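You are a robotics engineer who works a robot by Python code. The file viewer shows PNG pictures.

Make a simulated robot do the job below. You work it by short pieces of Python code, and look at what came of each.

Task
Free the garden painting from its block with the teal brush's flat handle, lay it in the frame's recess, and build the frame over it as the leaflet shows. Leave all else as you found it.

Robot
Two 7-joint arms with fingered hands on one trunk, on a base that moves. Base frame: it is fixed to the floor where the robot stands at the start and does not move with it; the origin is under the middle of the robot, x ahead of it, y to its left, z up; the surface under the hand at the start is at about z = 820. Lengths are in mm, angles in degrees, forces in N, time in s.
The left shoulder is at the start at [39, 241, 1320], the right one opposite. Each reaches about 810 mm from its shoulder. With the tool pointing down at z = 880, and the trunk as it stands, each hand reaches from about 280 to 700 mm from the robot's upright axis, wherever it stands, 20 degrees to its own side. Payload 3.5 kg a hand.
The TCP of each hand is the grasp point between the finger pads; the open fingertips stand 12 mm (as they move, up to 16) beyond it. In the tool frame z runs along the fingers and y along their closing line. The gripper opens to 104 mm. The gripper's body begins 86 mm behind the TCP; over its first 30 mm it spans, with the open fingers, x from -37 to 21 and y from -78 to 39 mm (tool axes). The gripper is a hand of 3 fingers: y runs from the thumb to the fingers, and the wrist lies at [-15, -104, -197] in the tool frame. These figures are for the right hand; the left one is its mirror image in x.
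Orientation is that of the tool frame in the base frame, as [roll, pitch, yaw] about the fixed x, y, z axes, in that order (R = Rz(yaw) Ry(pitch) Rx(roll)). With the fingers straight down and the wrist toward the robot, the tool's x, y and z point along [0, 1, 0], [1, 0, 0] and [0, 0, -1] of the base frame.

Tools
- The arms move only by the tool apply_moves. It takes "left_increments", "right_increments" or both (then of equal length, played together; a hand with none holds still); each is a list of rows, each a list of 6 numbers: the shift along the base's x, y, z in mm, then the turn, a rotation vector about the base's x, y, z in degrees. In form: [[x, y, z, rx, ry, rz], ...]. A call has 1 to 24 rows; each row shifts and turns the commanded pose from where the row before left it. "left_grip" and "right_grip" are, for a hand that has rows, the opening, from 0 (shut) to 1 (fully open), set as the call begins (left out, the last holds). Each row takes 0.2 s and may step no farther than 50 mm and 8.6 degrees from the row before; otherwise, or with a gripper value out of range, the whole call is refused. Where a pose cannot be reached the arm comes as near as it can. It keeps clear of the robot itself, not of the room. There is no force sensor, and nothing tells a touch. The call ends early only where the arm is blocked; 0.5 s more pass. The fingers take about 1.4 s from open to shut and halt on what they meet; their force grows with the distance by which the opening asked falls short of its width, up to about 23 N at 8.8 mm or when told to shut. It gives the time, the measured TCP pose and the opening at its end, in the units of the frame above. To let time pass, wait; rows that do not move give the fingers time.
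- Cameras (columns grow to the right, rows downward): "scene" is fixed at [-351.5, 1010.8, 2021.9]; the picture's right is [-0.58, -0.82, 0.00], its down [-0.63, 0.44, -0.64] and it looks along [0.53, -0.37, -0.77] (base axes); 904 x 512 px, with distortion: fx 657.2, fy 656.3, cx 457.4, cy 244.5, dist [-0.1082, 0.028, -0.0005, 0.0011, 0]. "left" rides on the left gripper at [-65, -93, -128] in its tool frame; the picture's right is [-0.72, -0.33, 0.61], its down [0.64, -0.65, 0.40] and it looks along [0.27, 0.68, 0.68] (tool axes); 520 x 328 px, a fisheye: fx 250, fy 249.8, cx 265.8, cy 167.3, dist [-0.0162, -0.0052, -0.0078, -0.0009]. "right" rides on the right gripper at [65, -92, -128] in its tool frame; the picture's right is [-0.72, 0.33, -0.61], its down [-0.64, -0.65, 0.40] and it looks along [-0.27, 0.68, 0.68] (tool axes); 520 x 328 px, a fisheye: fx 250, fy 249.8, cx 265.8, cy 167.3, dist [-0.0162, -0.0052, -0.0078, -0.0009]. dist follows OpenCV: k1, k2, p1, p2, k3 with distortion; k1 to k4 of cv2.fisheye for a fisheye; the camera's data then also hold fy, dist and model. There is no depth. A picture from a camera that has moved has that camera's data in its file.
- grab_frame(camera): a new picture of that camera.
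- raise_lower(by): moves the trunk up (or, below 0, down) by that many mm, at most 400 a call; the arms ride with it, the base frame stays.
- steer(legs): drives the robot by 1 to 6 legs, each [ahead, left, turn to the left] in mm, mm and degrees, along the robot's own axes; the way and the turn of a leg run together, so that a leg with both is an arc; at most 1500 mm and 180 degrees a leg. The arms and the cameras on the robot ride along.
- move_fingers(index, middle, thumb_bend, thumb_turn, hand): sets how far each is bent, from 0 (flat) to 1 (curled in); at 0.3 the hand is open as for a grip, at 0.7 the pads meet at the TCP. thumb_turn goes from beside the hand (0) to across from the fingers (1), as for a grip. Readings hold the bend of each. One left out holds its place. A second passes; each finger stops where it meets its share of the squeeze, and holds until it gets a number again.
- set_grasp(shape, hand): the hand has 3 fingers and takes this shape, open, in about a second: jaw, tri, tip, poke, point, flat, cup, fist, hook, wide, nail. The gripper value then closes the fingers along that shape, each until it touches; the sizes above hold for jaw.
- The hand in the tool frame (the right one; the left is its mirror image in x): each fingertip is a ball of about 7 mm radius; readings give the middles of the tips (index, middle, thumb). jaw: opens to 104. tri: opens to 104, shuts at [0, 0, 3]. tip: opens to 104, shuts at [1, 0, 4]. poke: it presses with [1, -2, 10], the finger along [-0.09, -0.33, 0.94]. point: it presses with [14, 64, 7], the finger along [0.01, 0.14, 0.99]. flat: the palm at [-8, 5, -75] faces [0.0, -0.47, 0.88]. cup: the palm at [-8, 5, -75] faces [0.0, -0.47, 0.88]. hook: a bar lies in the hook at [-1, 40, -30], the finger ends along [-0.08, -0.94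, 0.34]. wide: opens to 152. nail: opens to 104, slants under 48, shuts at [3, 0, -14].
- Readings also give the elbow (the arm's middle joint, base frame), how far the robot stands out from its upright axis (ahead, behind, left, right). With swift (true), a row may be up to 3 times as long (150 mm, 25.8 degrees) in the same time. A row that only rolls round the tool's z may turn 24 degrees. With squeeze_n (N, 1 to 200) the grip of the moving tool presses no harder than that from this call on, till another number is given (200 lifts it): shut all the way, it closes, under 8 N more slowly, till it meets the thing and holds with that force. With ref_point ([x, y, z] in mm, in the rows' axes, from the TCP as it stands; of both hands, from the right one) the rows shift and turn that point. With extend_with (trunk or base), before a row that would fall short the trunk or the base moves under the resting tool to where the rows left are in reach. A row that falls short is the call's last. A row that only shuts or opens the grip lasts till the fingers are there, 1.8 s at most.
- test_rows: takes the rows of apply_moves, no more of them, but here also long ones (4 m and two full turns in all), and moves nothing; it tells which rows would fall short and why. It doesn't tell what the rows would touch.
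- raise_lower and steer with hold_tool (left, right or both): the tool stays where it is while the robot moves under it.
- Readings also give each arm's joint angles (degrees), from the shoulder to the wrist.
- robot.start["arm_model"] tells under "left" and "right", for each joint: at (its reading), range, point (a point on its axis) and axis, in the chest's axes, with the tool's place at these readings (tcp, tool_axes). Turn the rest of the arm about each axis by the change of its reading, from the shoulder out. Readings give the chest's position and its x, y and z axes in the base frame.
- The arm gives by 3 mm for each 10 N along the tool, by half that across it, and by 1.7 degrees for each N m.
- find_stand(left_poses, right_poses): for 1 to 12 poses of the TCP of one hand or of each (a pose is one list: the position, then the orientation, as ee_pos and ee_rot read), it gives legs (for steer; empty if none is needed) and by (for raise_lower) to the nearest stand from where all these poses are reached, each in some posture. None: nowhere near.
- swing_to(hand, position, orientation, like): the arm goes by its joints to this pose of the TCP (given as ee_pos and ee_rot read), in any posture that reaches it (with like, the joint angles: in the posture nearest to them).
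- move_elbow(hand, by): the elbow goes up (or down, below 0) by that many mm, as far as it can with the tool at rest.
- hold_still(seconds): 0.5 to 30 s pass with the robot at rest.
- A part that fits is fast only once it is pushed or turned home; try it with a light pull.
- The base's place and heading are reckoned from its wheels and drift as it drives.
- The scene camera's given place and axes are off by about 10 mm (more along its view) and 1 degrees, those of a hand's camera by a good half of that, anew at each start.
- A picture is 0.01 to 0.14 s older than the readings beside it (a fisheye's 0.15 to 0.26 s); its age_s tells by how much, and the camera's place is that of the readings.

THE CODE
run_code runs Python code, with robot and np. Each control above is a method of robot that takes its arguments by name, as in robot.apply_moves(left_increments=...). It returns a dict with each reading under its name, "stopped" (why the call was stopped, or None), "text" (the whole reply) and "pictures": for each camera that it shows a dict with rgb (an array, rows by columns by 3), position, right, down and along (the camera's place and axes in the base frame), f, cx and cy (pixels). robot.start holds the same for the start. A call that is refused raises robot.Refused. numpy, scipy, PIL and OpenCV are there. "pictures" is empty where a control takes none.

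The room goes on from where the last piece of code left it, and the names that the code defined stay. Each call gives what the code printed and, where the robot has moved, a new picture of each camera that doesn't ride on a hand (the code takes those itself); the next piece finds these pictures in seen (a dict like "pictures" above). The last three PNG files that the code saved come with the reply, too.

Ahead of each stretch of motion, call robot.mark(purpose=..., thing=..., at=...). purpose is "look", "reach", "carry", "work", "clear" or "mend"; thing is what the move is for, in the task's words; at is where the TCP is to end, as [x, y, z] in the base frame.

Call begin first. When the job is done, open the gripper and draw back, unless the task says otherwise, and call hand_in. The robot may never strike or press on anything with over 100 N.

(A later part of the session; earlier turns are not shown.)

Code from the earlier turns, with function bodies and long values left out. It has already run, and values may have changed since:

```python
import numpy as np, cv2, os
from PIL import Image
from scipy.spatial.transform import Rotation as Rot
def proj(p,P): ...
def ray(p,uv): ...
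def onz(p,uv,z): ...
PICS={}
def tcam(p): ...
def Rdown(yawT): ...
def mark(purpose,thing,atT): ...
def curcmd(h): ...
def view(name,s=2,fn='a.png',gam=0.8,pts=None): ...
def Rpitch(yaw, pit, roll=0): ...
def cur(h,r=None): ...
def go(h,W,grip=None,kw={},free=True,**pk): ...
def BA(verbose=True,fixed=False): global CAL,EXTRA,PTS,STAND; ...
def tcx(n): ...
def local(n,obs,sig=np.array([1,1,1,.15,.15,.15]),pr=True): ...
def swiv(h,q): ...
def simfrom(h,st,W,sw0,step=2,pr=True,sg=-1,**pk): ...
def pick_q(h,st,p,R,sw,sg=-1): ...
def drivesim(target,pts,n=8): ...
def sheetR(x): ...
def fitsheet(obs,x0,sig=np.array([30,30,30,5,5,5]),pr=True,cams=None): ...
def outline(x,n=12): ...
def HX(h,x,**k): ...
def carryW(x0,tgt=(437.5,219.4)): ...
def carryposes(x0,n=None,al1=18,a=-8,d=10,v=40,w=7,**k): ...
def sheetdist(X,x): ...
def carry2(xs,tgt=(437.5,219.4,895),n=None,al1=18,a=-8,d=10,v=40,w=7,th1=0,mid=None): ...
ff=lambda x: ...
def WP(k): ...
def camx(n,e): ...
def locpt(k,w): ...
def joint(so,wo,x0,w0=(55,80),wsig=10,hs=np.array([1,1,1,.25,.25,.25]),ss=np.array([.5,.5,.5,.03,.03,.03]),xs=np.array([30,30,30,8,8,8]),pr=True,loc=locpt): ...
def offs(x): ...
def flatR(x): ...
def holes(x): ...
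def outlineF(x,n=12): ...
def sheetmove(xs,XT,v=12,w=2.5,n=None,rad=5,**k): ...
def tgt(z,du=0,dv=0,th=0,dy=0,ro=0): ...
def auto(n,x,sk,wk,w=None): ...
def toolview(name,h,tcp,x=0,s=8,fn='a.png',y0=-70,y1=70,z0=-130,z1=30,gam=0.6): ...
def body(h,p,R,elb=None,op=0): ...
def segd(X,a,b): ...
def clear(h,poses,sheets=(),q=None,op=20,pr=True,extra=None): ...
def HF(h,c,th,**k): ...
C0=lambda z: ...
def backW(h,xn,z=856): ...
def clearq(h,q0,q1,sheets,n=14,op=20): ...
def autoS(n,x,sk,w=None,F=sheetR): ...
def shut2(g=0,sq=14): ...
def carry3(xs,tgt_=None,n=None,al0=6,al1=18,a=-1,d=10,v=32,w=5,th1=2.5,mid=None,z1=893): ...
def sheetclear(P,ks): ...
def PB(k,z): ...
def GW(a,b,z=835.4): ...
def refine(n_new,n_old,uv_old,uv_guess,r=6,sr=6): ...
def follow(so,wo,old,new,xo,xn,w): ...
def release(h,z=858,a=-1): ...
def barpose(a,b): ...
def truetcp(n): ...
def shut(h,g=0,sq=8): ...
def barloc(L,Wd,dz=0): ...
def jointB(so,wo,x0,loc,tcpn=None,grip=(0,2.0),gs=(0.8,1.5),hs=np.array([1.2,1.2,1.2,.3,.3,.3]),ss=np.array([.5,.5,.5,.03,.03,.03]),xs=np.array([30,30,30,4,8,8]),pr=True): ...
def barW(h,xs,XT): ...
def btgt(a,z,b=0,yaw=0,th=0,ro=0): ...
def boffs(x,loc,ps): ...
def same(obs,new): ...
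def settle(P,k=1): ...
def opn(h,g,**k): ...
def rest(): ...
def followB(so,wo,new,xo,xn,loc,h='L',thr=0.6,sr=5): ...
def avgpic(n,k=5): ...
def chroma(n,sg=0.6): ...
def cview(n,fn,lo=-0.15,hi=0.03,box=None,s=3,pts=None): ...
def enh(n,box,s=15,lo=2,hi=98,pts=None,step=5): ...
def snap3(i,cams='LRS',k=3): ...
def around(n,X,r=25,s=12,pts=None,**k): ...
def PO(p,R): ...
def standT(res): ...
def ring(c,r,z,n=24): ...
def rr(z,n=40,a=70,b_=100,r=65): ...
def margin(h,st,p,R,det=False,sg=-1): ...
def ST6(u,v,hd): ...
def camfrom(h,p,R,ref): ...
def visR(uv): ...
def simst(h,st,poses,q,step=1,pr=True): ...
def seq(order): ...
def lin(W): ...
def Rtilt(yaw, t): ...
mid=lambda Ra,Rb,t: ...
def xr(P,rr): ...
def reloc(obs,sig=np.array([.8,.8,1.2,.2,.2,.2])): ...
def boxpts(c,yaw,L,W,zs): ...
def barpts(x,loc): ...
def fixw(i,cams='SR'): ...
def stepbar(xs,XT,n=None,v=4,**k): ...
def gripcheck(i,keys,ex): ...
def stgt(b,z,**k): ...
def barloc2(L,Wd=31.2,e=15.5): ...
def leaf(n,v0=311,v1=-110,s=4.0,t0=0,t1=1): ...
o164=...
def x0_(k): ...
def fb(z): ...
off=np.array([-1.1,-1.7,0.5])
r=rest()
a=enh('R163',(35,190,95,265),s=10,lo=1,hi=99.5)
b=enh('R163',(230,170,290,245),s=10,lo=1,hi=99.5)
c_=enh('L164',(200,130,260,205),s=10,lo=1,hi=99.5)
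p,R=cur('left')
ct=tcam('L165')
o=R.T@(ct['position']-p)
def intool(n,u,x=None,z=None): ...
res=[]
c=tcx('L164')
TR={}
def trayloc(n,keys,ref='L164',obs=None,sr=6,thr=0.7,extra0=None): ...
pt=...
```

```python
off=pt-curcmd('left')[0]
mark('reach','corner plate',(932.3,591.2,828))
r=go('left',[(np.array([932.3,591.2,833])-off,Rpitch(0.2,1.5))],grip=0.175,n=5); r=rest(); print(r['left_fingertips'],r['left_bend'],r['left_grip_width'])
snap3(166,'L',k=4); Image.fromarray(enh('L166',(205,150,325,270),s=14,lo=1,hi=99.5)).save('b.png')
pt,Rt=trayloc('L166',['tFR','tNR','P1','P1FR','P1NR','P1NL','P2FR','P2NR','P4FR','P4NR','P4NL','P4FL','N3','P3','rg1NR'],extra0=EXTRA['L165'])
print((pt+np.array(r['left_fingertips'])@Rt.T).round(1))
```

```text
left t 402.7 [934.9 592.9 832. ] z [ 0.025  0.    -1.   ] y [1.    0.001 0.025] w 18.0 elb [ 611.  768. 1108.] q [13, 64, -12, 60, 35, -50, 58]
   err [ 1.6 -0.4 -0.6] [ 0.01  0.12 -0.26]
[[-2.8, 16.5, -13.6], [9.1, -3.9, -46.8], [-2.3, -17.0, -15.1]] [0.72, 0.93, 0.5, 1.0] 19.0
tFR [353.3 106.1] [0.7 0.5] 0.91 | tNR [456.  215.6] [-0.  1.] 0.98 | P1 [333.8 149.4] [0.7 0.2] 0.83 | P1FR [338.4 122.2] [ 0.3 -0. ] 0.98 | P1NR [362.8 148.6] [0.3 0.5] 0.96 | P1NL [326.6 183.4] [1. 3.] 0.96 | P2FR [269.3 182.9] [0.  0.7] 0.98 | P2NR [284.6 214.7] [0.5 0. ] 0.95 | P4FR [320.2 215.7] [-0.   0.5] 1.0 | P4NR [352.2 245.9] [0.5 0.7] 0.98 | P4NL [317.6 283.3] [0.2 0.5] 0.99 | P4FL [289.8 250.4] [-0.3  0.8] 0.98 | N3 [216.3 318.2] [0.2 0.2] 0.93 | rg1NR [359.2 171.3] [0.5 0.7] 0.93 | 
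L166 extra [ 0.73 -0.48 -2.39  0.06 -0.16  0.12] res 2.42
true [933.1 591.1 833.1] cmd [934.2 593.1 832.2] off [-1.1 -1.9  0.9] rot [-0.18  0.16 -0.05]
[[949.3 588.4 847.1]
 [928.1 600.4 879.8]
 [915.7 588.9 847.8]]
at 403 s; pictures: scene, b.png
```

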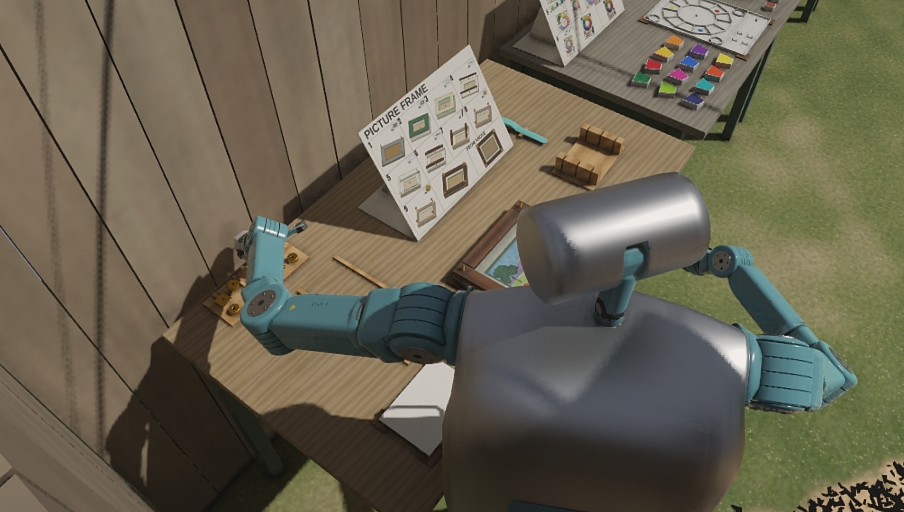

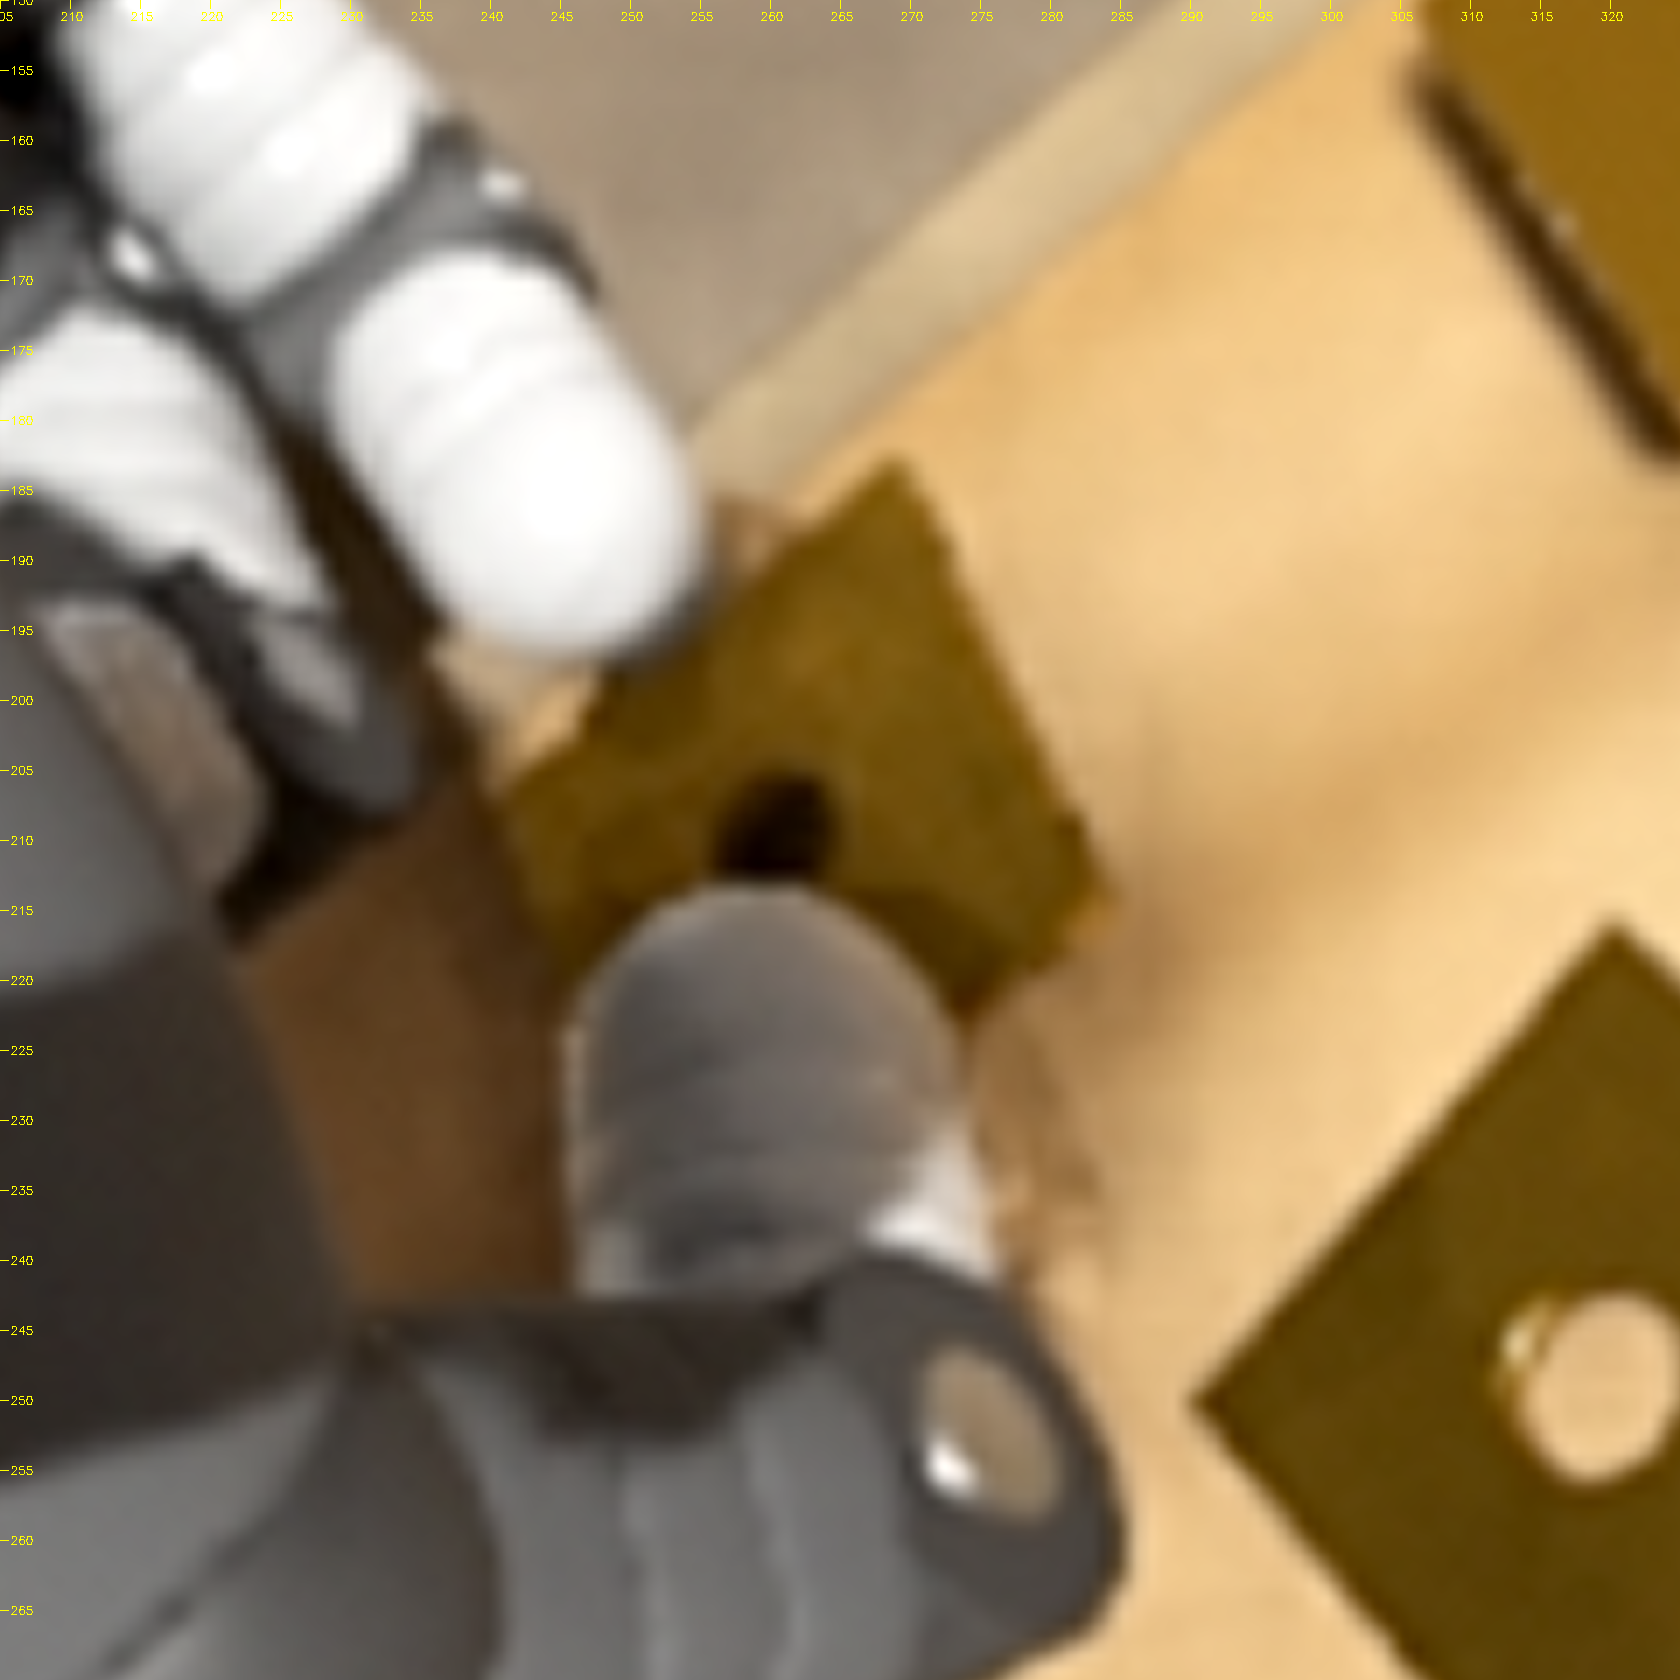

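```python
Image.fromarray(enh('L166',(232,175,277,220),s=36,lo=1,hi=90,step=2)).save('a.png')
p,R=cur('left'); ct=tcam('L166'); o=R.T@(ct['position']-p); print(o)
for u in [(248.7,198.3),(252.8,196),(256,192.8)]:
    print(u,[intool('L166',u,z=z).tolist() for z in (-10,-8,-6)])
print('ball',intool('L166',(244.5,186.5),x=-2.8),intool('L166',(259.7,227),x=-2.3))
print(proj(ct,p+np.array(r['left_fingertips'])@R.T))
for u in [(248.7,198.3),(252.8,196),(256,192.8)]:
    print([onz(tcx('L166'),u,z)[0].round(1).tolist() for z in (843,841,839)])
```

```text
[ -65.42009578  -91.34387124 -124.4147752 ]
(248.7, 198.3) [[0.2, 10.2, -10.0], [1.3, 11.9, -8.0], [2.5, 13.7, -6.0]]
(252.8, 196) [[-3.3, 9.3, -10.0], [-2.2, 11.1, -8.0], [-1.2, 12.9, -6.0]]
(256, 192.8) [[-6.4, 9.6, -10.0], [-5.4, 11.4, -8.0], [-4.4, 13.1, -6.0]]
ball [ -2.8  16.4 -14.6] [ -2.3 -16.9 -15.1]
[[245.47524353 186.94451892]
 [200.98743465 205.87381213]
 [259.77742874 227.17653395]]
[[943.3, 591.6, 843.0], [945.2, 592.7, 841.0], [947.0, 593.9, 839.0]]
[[942.5, 588.0, 843.0], [944.3, 589.1, 841.0], [946.2, 590.2, 839.0]]
[[942.8, 584.9, 843.0], [944.6, 586.0, 841.0], [946.5, 587.0, 839.0]]
at 403 s; pictures: a.png
```

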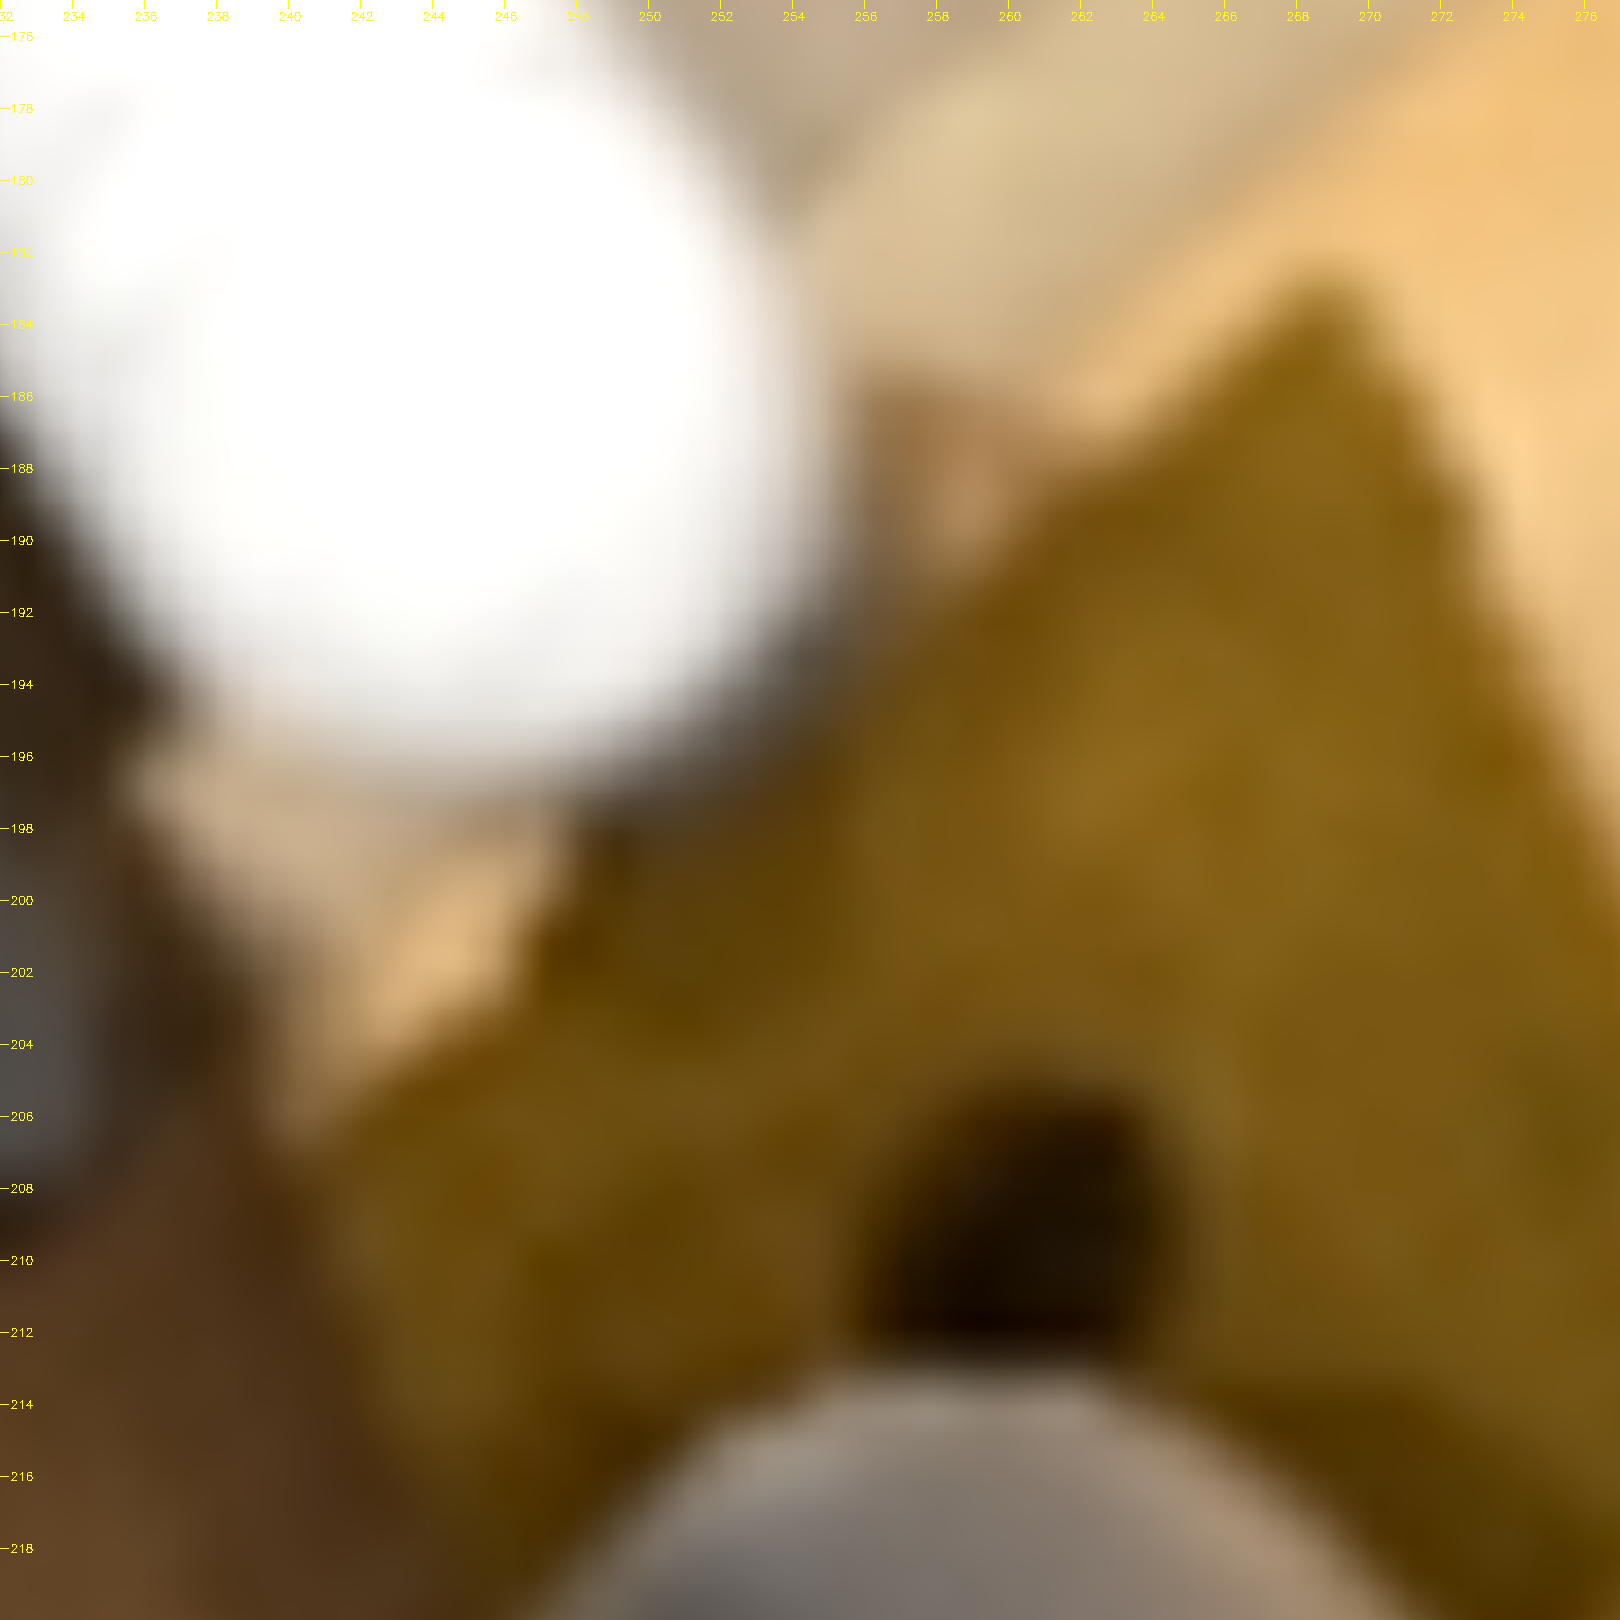

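```python
pc,Rc=curcmd('left')
r=go('left',[(pc+[-1.2,0,0.3],Rc)],grip=0.2725,n=2); r=rest(); print(r['left_fingertips'],r['left_bend'],r['left_grip_width'])
snap3(167,'L',k=6); Image.fromarray(enh('L167',(222,165,302,255),s=20,lo=1,hi=95)).save('b.png')
pt,Rt=trayloc('L167',['tFR','tNR','P1FR','P1NR','P2FR','P2NR','P4FR','P4NR','P4NL','P4FL','N3','P3','rg1NR'],extra0=EXTRA['L166'])
print((pt+np.array(r['left_fingertips'])@Rt.T).round(1))
```

```text
left t 404.0 [933.8 593.5 832.1] z [ 0.025  0.    -1.   ] y [1.    0.    0.025] w 28.8 elb [ 608.  768. 1107.] q [12, 64, -11, 61, 35, -50, 58]
   err [ 1.2  0.7 -0.6] [ 0.03  0.07 -0.19]
[[-2.0, 21.0, -14.7], [9.1, -3.9, -46.8], [-1.3, -21.6, -15.6]] [0.71, 0.93, 0.5, 1.0] 28.6
tFR [352.6 105. ] [0.  0.5] 0.91 | tNR [455.  212.8] [-0.8 -0.3] 0.98 | P1FR [337.8 120.5] [-0.5 -0.5] 0.98 | P1NR [361.9 146.3] [-0.7 -0.5] 0.95 | P2FR [268.8 181.1] [-0.8  0.2] 0.96 | P2NR [284.1 212.7] [-0.3 -0.5] 0.93 | P4FR [319.7 213.4] [-0.8 -0.3] 1.0 | P4NR [351.3 243.1] [-0.5 -0.5] 0.99 | P4NL [317.1 280.6] [-0.5 -0.5] 0.99 | P4FL [289.5 247.9] [-0.8 -0.2] 0.96 | N3 [216.1 316. ] [-0.3 -0.5] 0.91 | rg1NR [358.3 169.2] [-0.5  0. ] 0.93 | 
L167 extra [ 1.06 -0.19 -2.8   0.   -0.12  0.14] res 0.5
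true [931.4 591.7 833.1] cmd [933.2 593.2 832.4] off [-1.8 -1.5  0.7] rot [-0.15  0.08 -0.02]
[[952.1 589.8 848.3]
 [926.4 600.9 879.8]
 [909.4 590.4 848.2]]
at 405 s; pictures: scene, b.png
```

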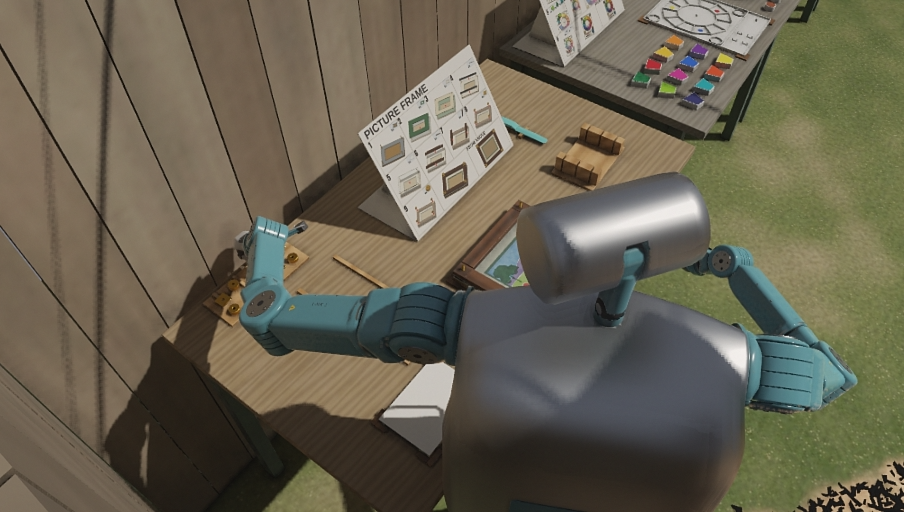

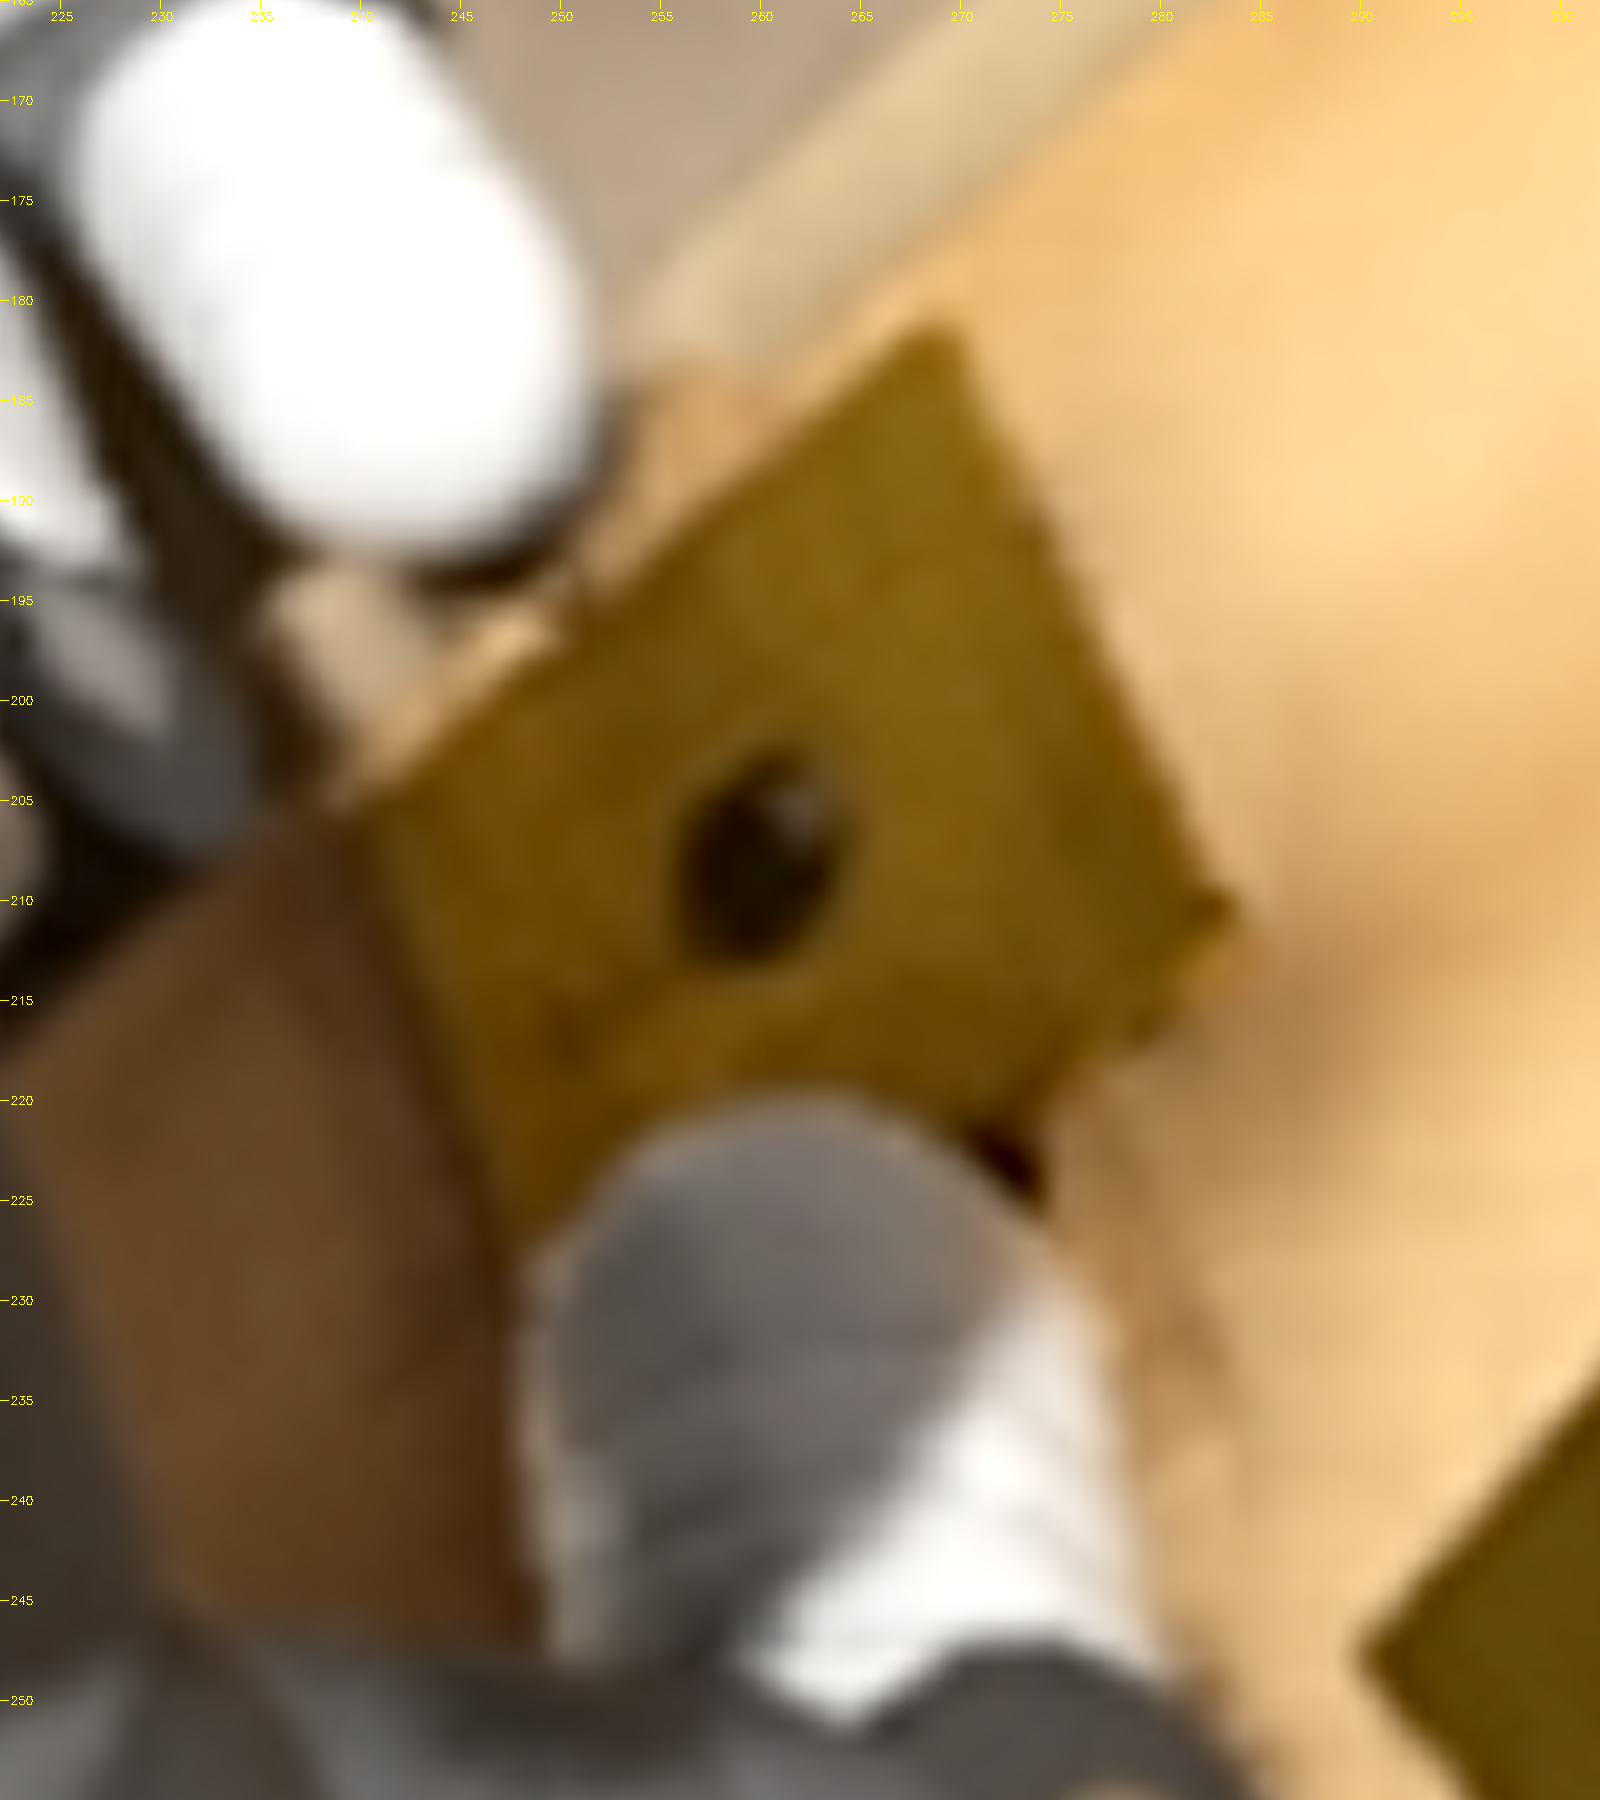

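```python
for u in [(253.5,185),(252.5,189.5),(250,192.5),(247,194.7),(243,195.3),(270,220.7),(273.5,221.5),(274.5,225.5)]:
    print(u,[onz(tcx('L167'),u,z)[0].round(1).tolist() for z in (843,841,839,837)])
```

```text
(253.5, 185) [[948.2, 584.8, 843.0], [950.2, 585.8, 841.0], [952.2, 586.9, 839.0], [954.1, 587.9, 837.0]]
(252.5, 189.5) [[945.7, 586.8, 843.0], [947.6, 587.9, 841.0], [949.5, 588.9, 839.0], [951.4, 590.0, 837.0]]
(250, 192.5) [[945.1, 589.4, 843.0], [947.0, 590.5, 841.0], [948.9, 591.7, 839.0], [950.8, 592.8, 837.0]]
(247, 194.7) [[945.4, 592.2, 843.0], [947.3, 593.4, 841.0], [949.2, 594.6, 839.0], [951.1, 595.7, 837.0]]
(243, 195.3) [[947.5, 595.4, 843.0], [949.4, 596.6, 841.0], [951.4, 597.8, 839.0], [953.3, 599.1, 837.0]]
(270, 220.7) [[916.8, 583.9, 843.0], [918.2, 584.9, 841.0], [919.6, 585.9, 839.0], [921.0, 587.0, 837.0]]
(273.5, 221.5) [[914.8, 582.0, 843.0], [916.1, 583.0, 841.0], [917.5, 584.0, 839.0], [918.9, 584.9, 837.0]]
(274.5, 225.5) [[912.1, 582.4, 843.0], [913.4, 583.4, 841.0], [914.7, 584.4, 839.0], [916.1, 585.4, 837.0]]
at 405 s; pictures: none, as the robot has not moved
```

```python
pc,Rc=curcmd('left'); e0=cur('left')[0]-pc
r=go('left',[(pc+[0.5,-0.5,-5.0],Rc)],n=3,free=False); r=rest(); print(r['left_fingertips'],r['left_bend'],r['left_grip_width'],(cur('left')[0]-curcmd('left')[0]-e0).round(2))
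snap3(168,'L',k=6); Image.fromarray(enh('L168',(222,165,302,255),s=20,lo=1,hi=95)).save('b.png')
pt,Rt=trayloc('L168',['tFR','tNR','P1FR','P1NR','P2FR','P2NR','P4FR','P4NR','P4NL','P4FL','N3','P3','rg1NR'],extra0=EXTRA['L167'])
print((pt+np.array(r['left_fingertips'])@Rt.T).round(1))
```

```text
left t 405.5 [934.2 592.8 828.7] z [ 0.024  0.001 -1.   ] y [ 1.    -0.001  0.024] w 29.0 elb [ 611.  766. 1111.] q [13, 63, -12, 60, 35, -49, 58]
   err [0.5 0.  1.3] [ 0.03  0.09 -0.17]
[[-2.0, 21.0, -14.7], [9.1, -3.9, -46.8], [-1.3, -21.6, -15.6]] [0.71, 0.93, 0.5, 1.0] 28.4 [ 0.14 -0.22  2.15]
tFR [351.6 103.5] [0.7 0.5] 0.86 | tNR [455.3 212.8] [-0.5 -0. ] 0.99 | P1FR [335.6 118.8] [-0.5 -0.7] 0.98 | P1NR [359.9 145.2] [-0.8 -0.3] 0.96 | P2FR [265.9 180.2] [-0.8  0. ] 0.94 | P2NR [281.5 213.5] [0.2 0.5] 0.97 | P4FR [317.1 213.2] [-0.7 -0.2] 1.0 | P4NR [348.8 243.1] [-0.7 -0.8] 0.96 | P4NL [314.2 281.8] [-0.5 -0.2] 0.99 | P4FL [287.  248.2] [-0.2 -0.2] 0.82 | N3 [212.4 316.8] [-0.2 -0.5] 0.92 | rg1NR [356.5 168.2] [-0.3  0. ] 0.92 | 
L168 extra [ 1.57 -0.13 -3.11  0.    0.    0.15] res 1.06
true [931.7 590.8 830.4] cmd [933.7 592.7 827.4] off [-2.  -1.9  3. ] rot [-0.14  0.03 -0.05]
[[952.4 588.9 845.6]
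 [926.7 600.  877. ]
 [909.8 589.5 845.4]]
at 406 s; pictures: scene, b.png
```

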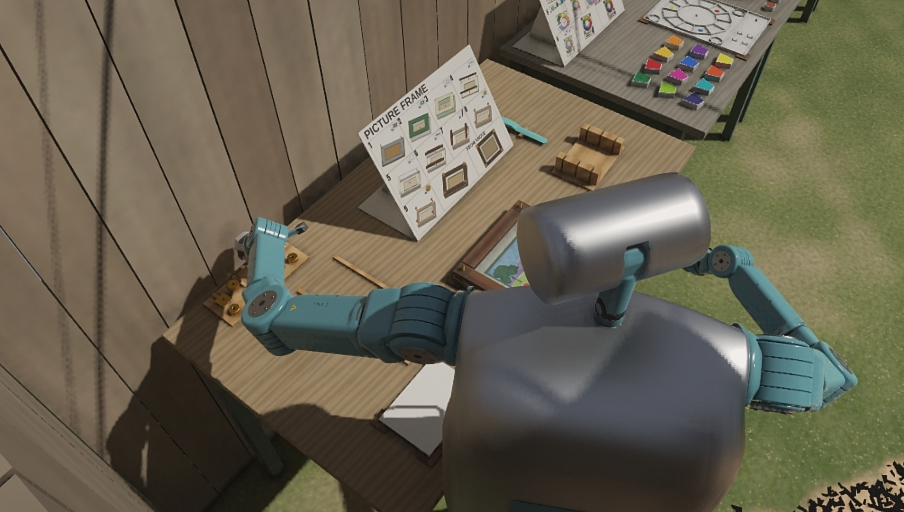

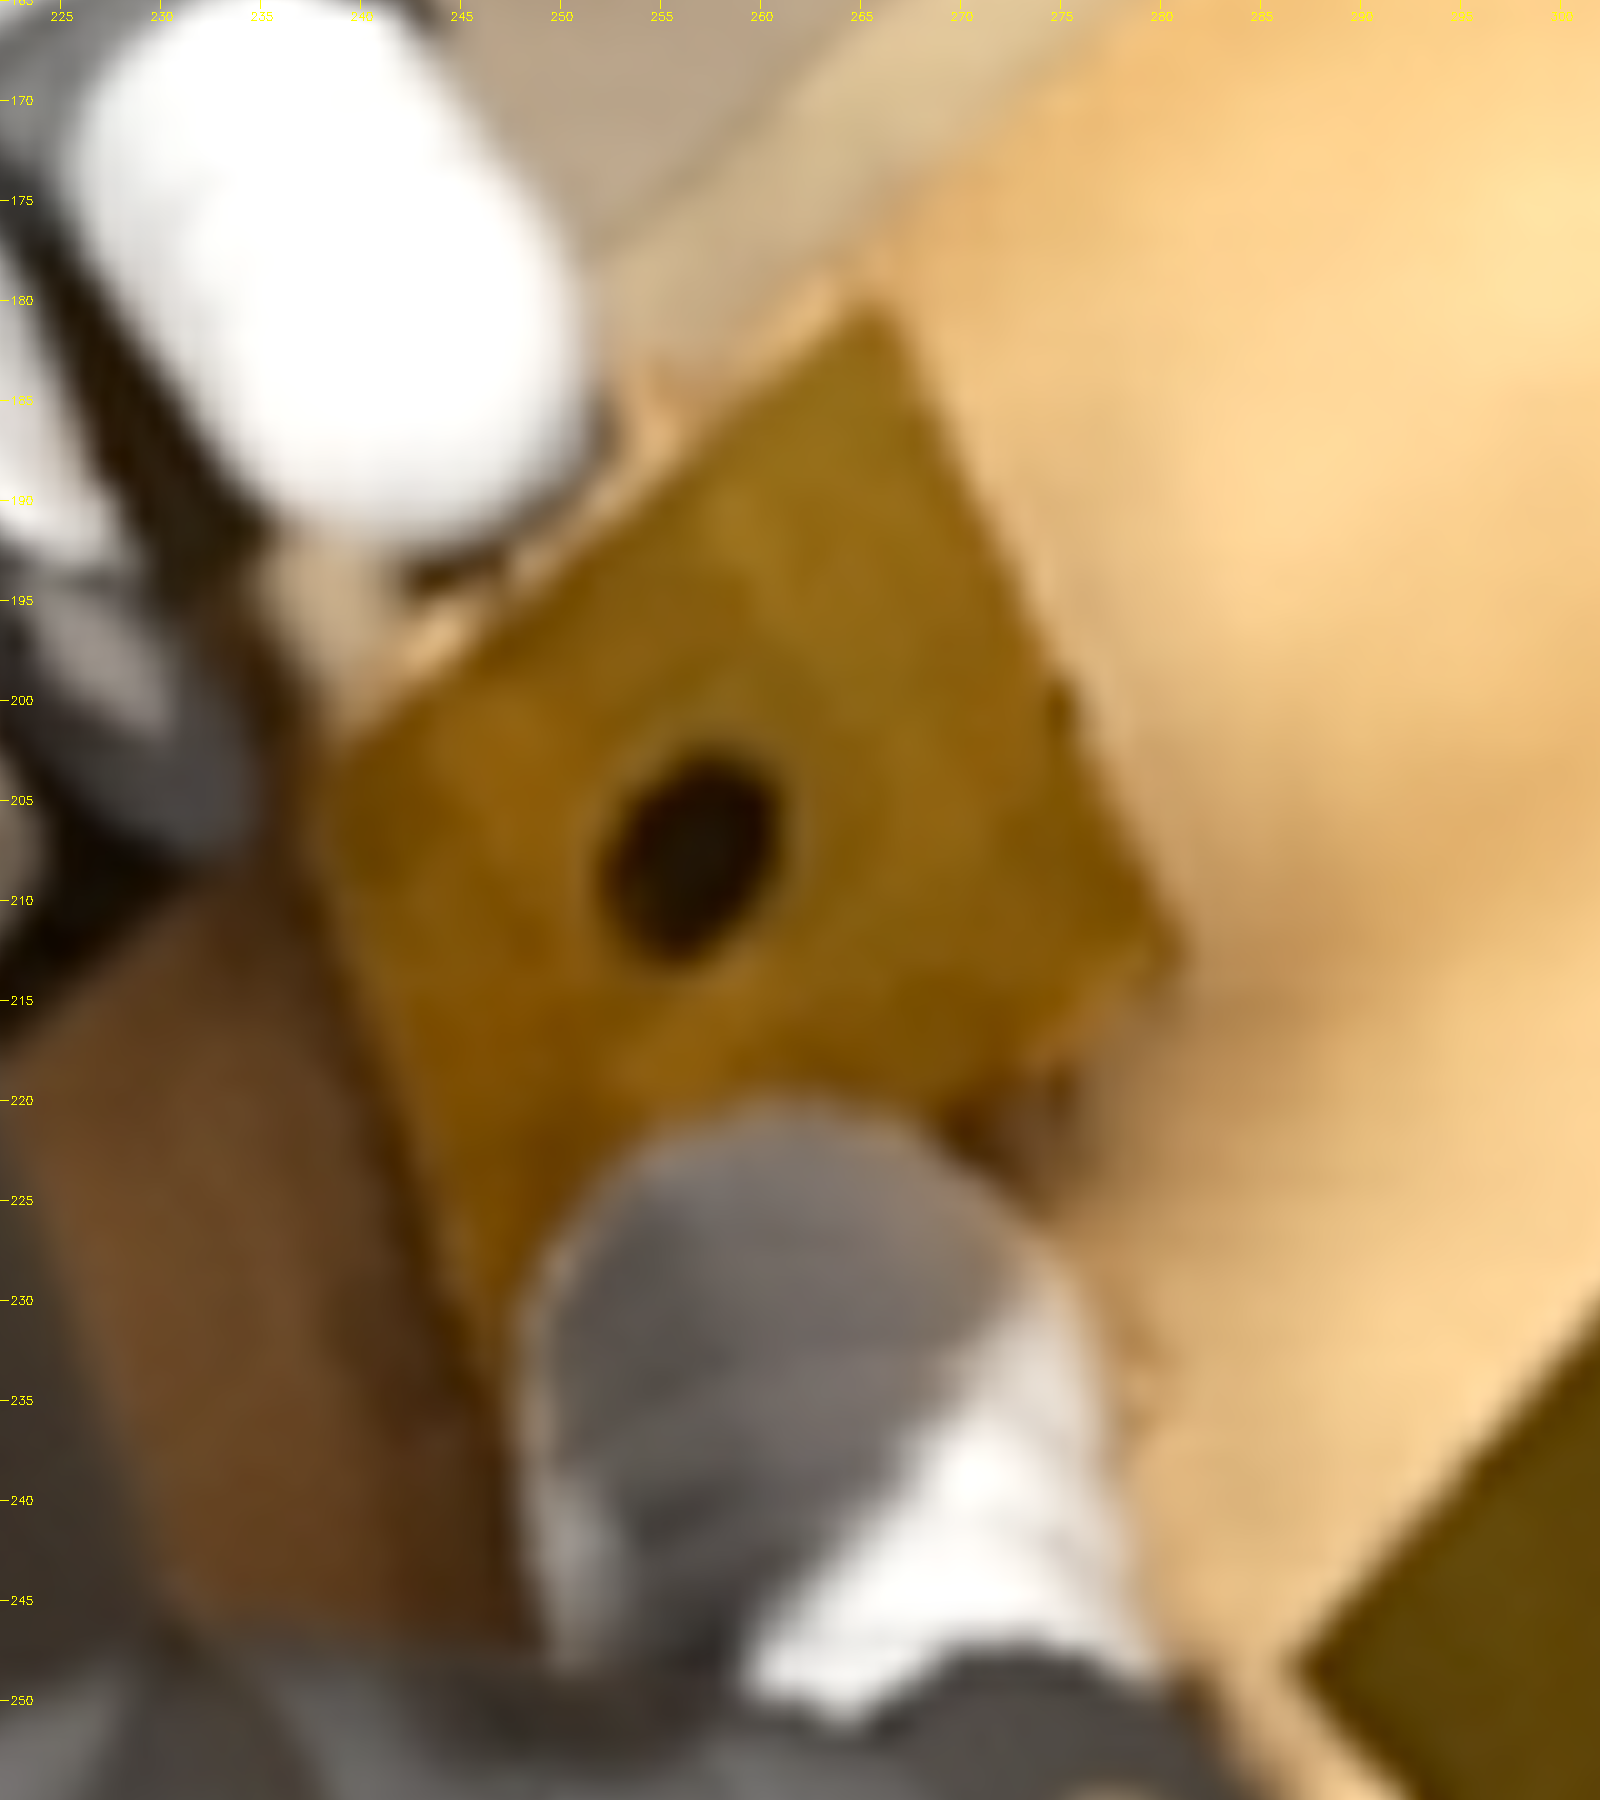

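```python
r=shut('left',0,5); r=rest(); print(r['left_fingertips'],r['left_bend'],r['left_grip_width'],(cur('left')[0]-curcmd('left')[0]-e0).round(2))
snap3(169,'L',k=6); Image.fromarray(enh('L169',(222,165,302,255),s=20,lo=1,hi=95)).save('b.png')
```

```text
left t 407.1 [934.3 593.2 829.1] z [ 0.025  0.001 -1.   ] y [ 1.    -0.002  0.025] w 22.8 elb [ 611.  766. 1111.] q [13, 64, -12, 60, 35, -49, 58]
  tips [[-3.4, 18.4, -13.8], [9.1, -4.1, -51.8], [-1.6, -19.7, -14.6]]
[[-3.4, 18.4, -13.8], [9.0, -3.9, -55.0], [-1.6, -19.7, -14.6]] [0.72, 0.99, 0.5, 1.0] 22.4 [ 0.21 -0.12  2.27]
at 408 s; pictures: scene, b.png
```

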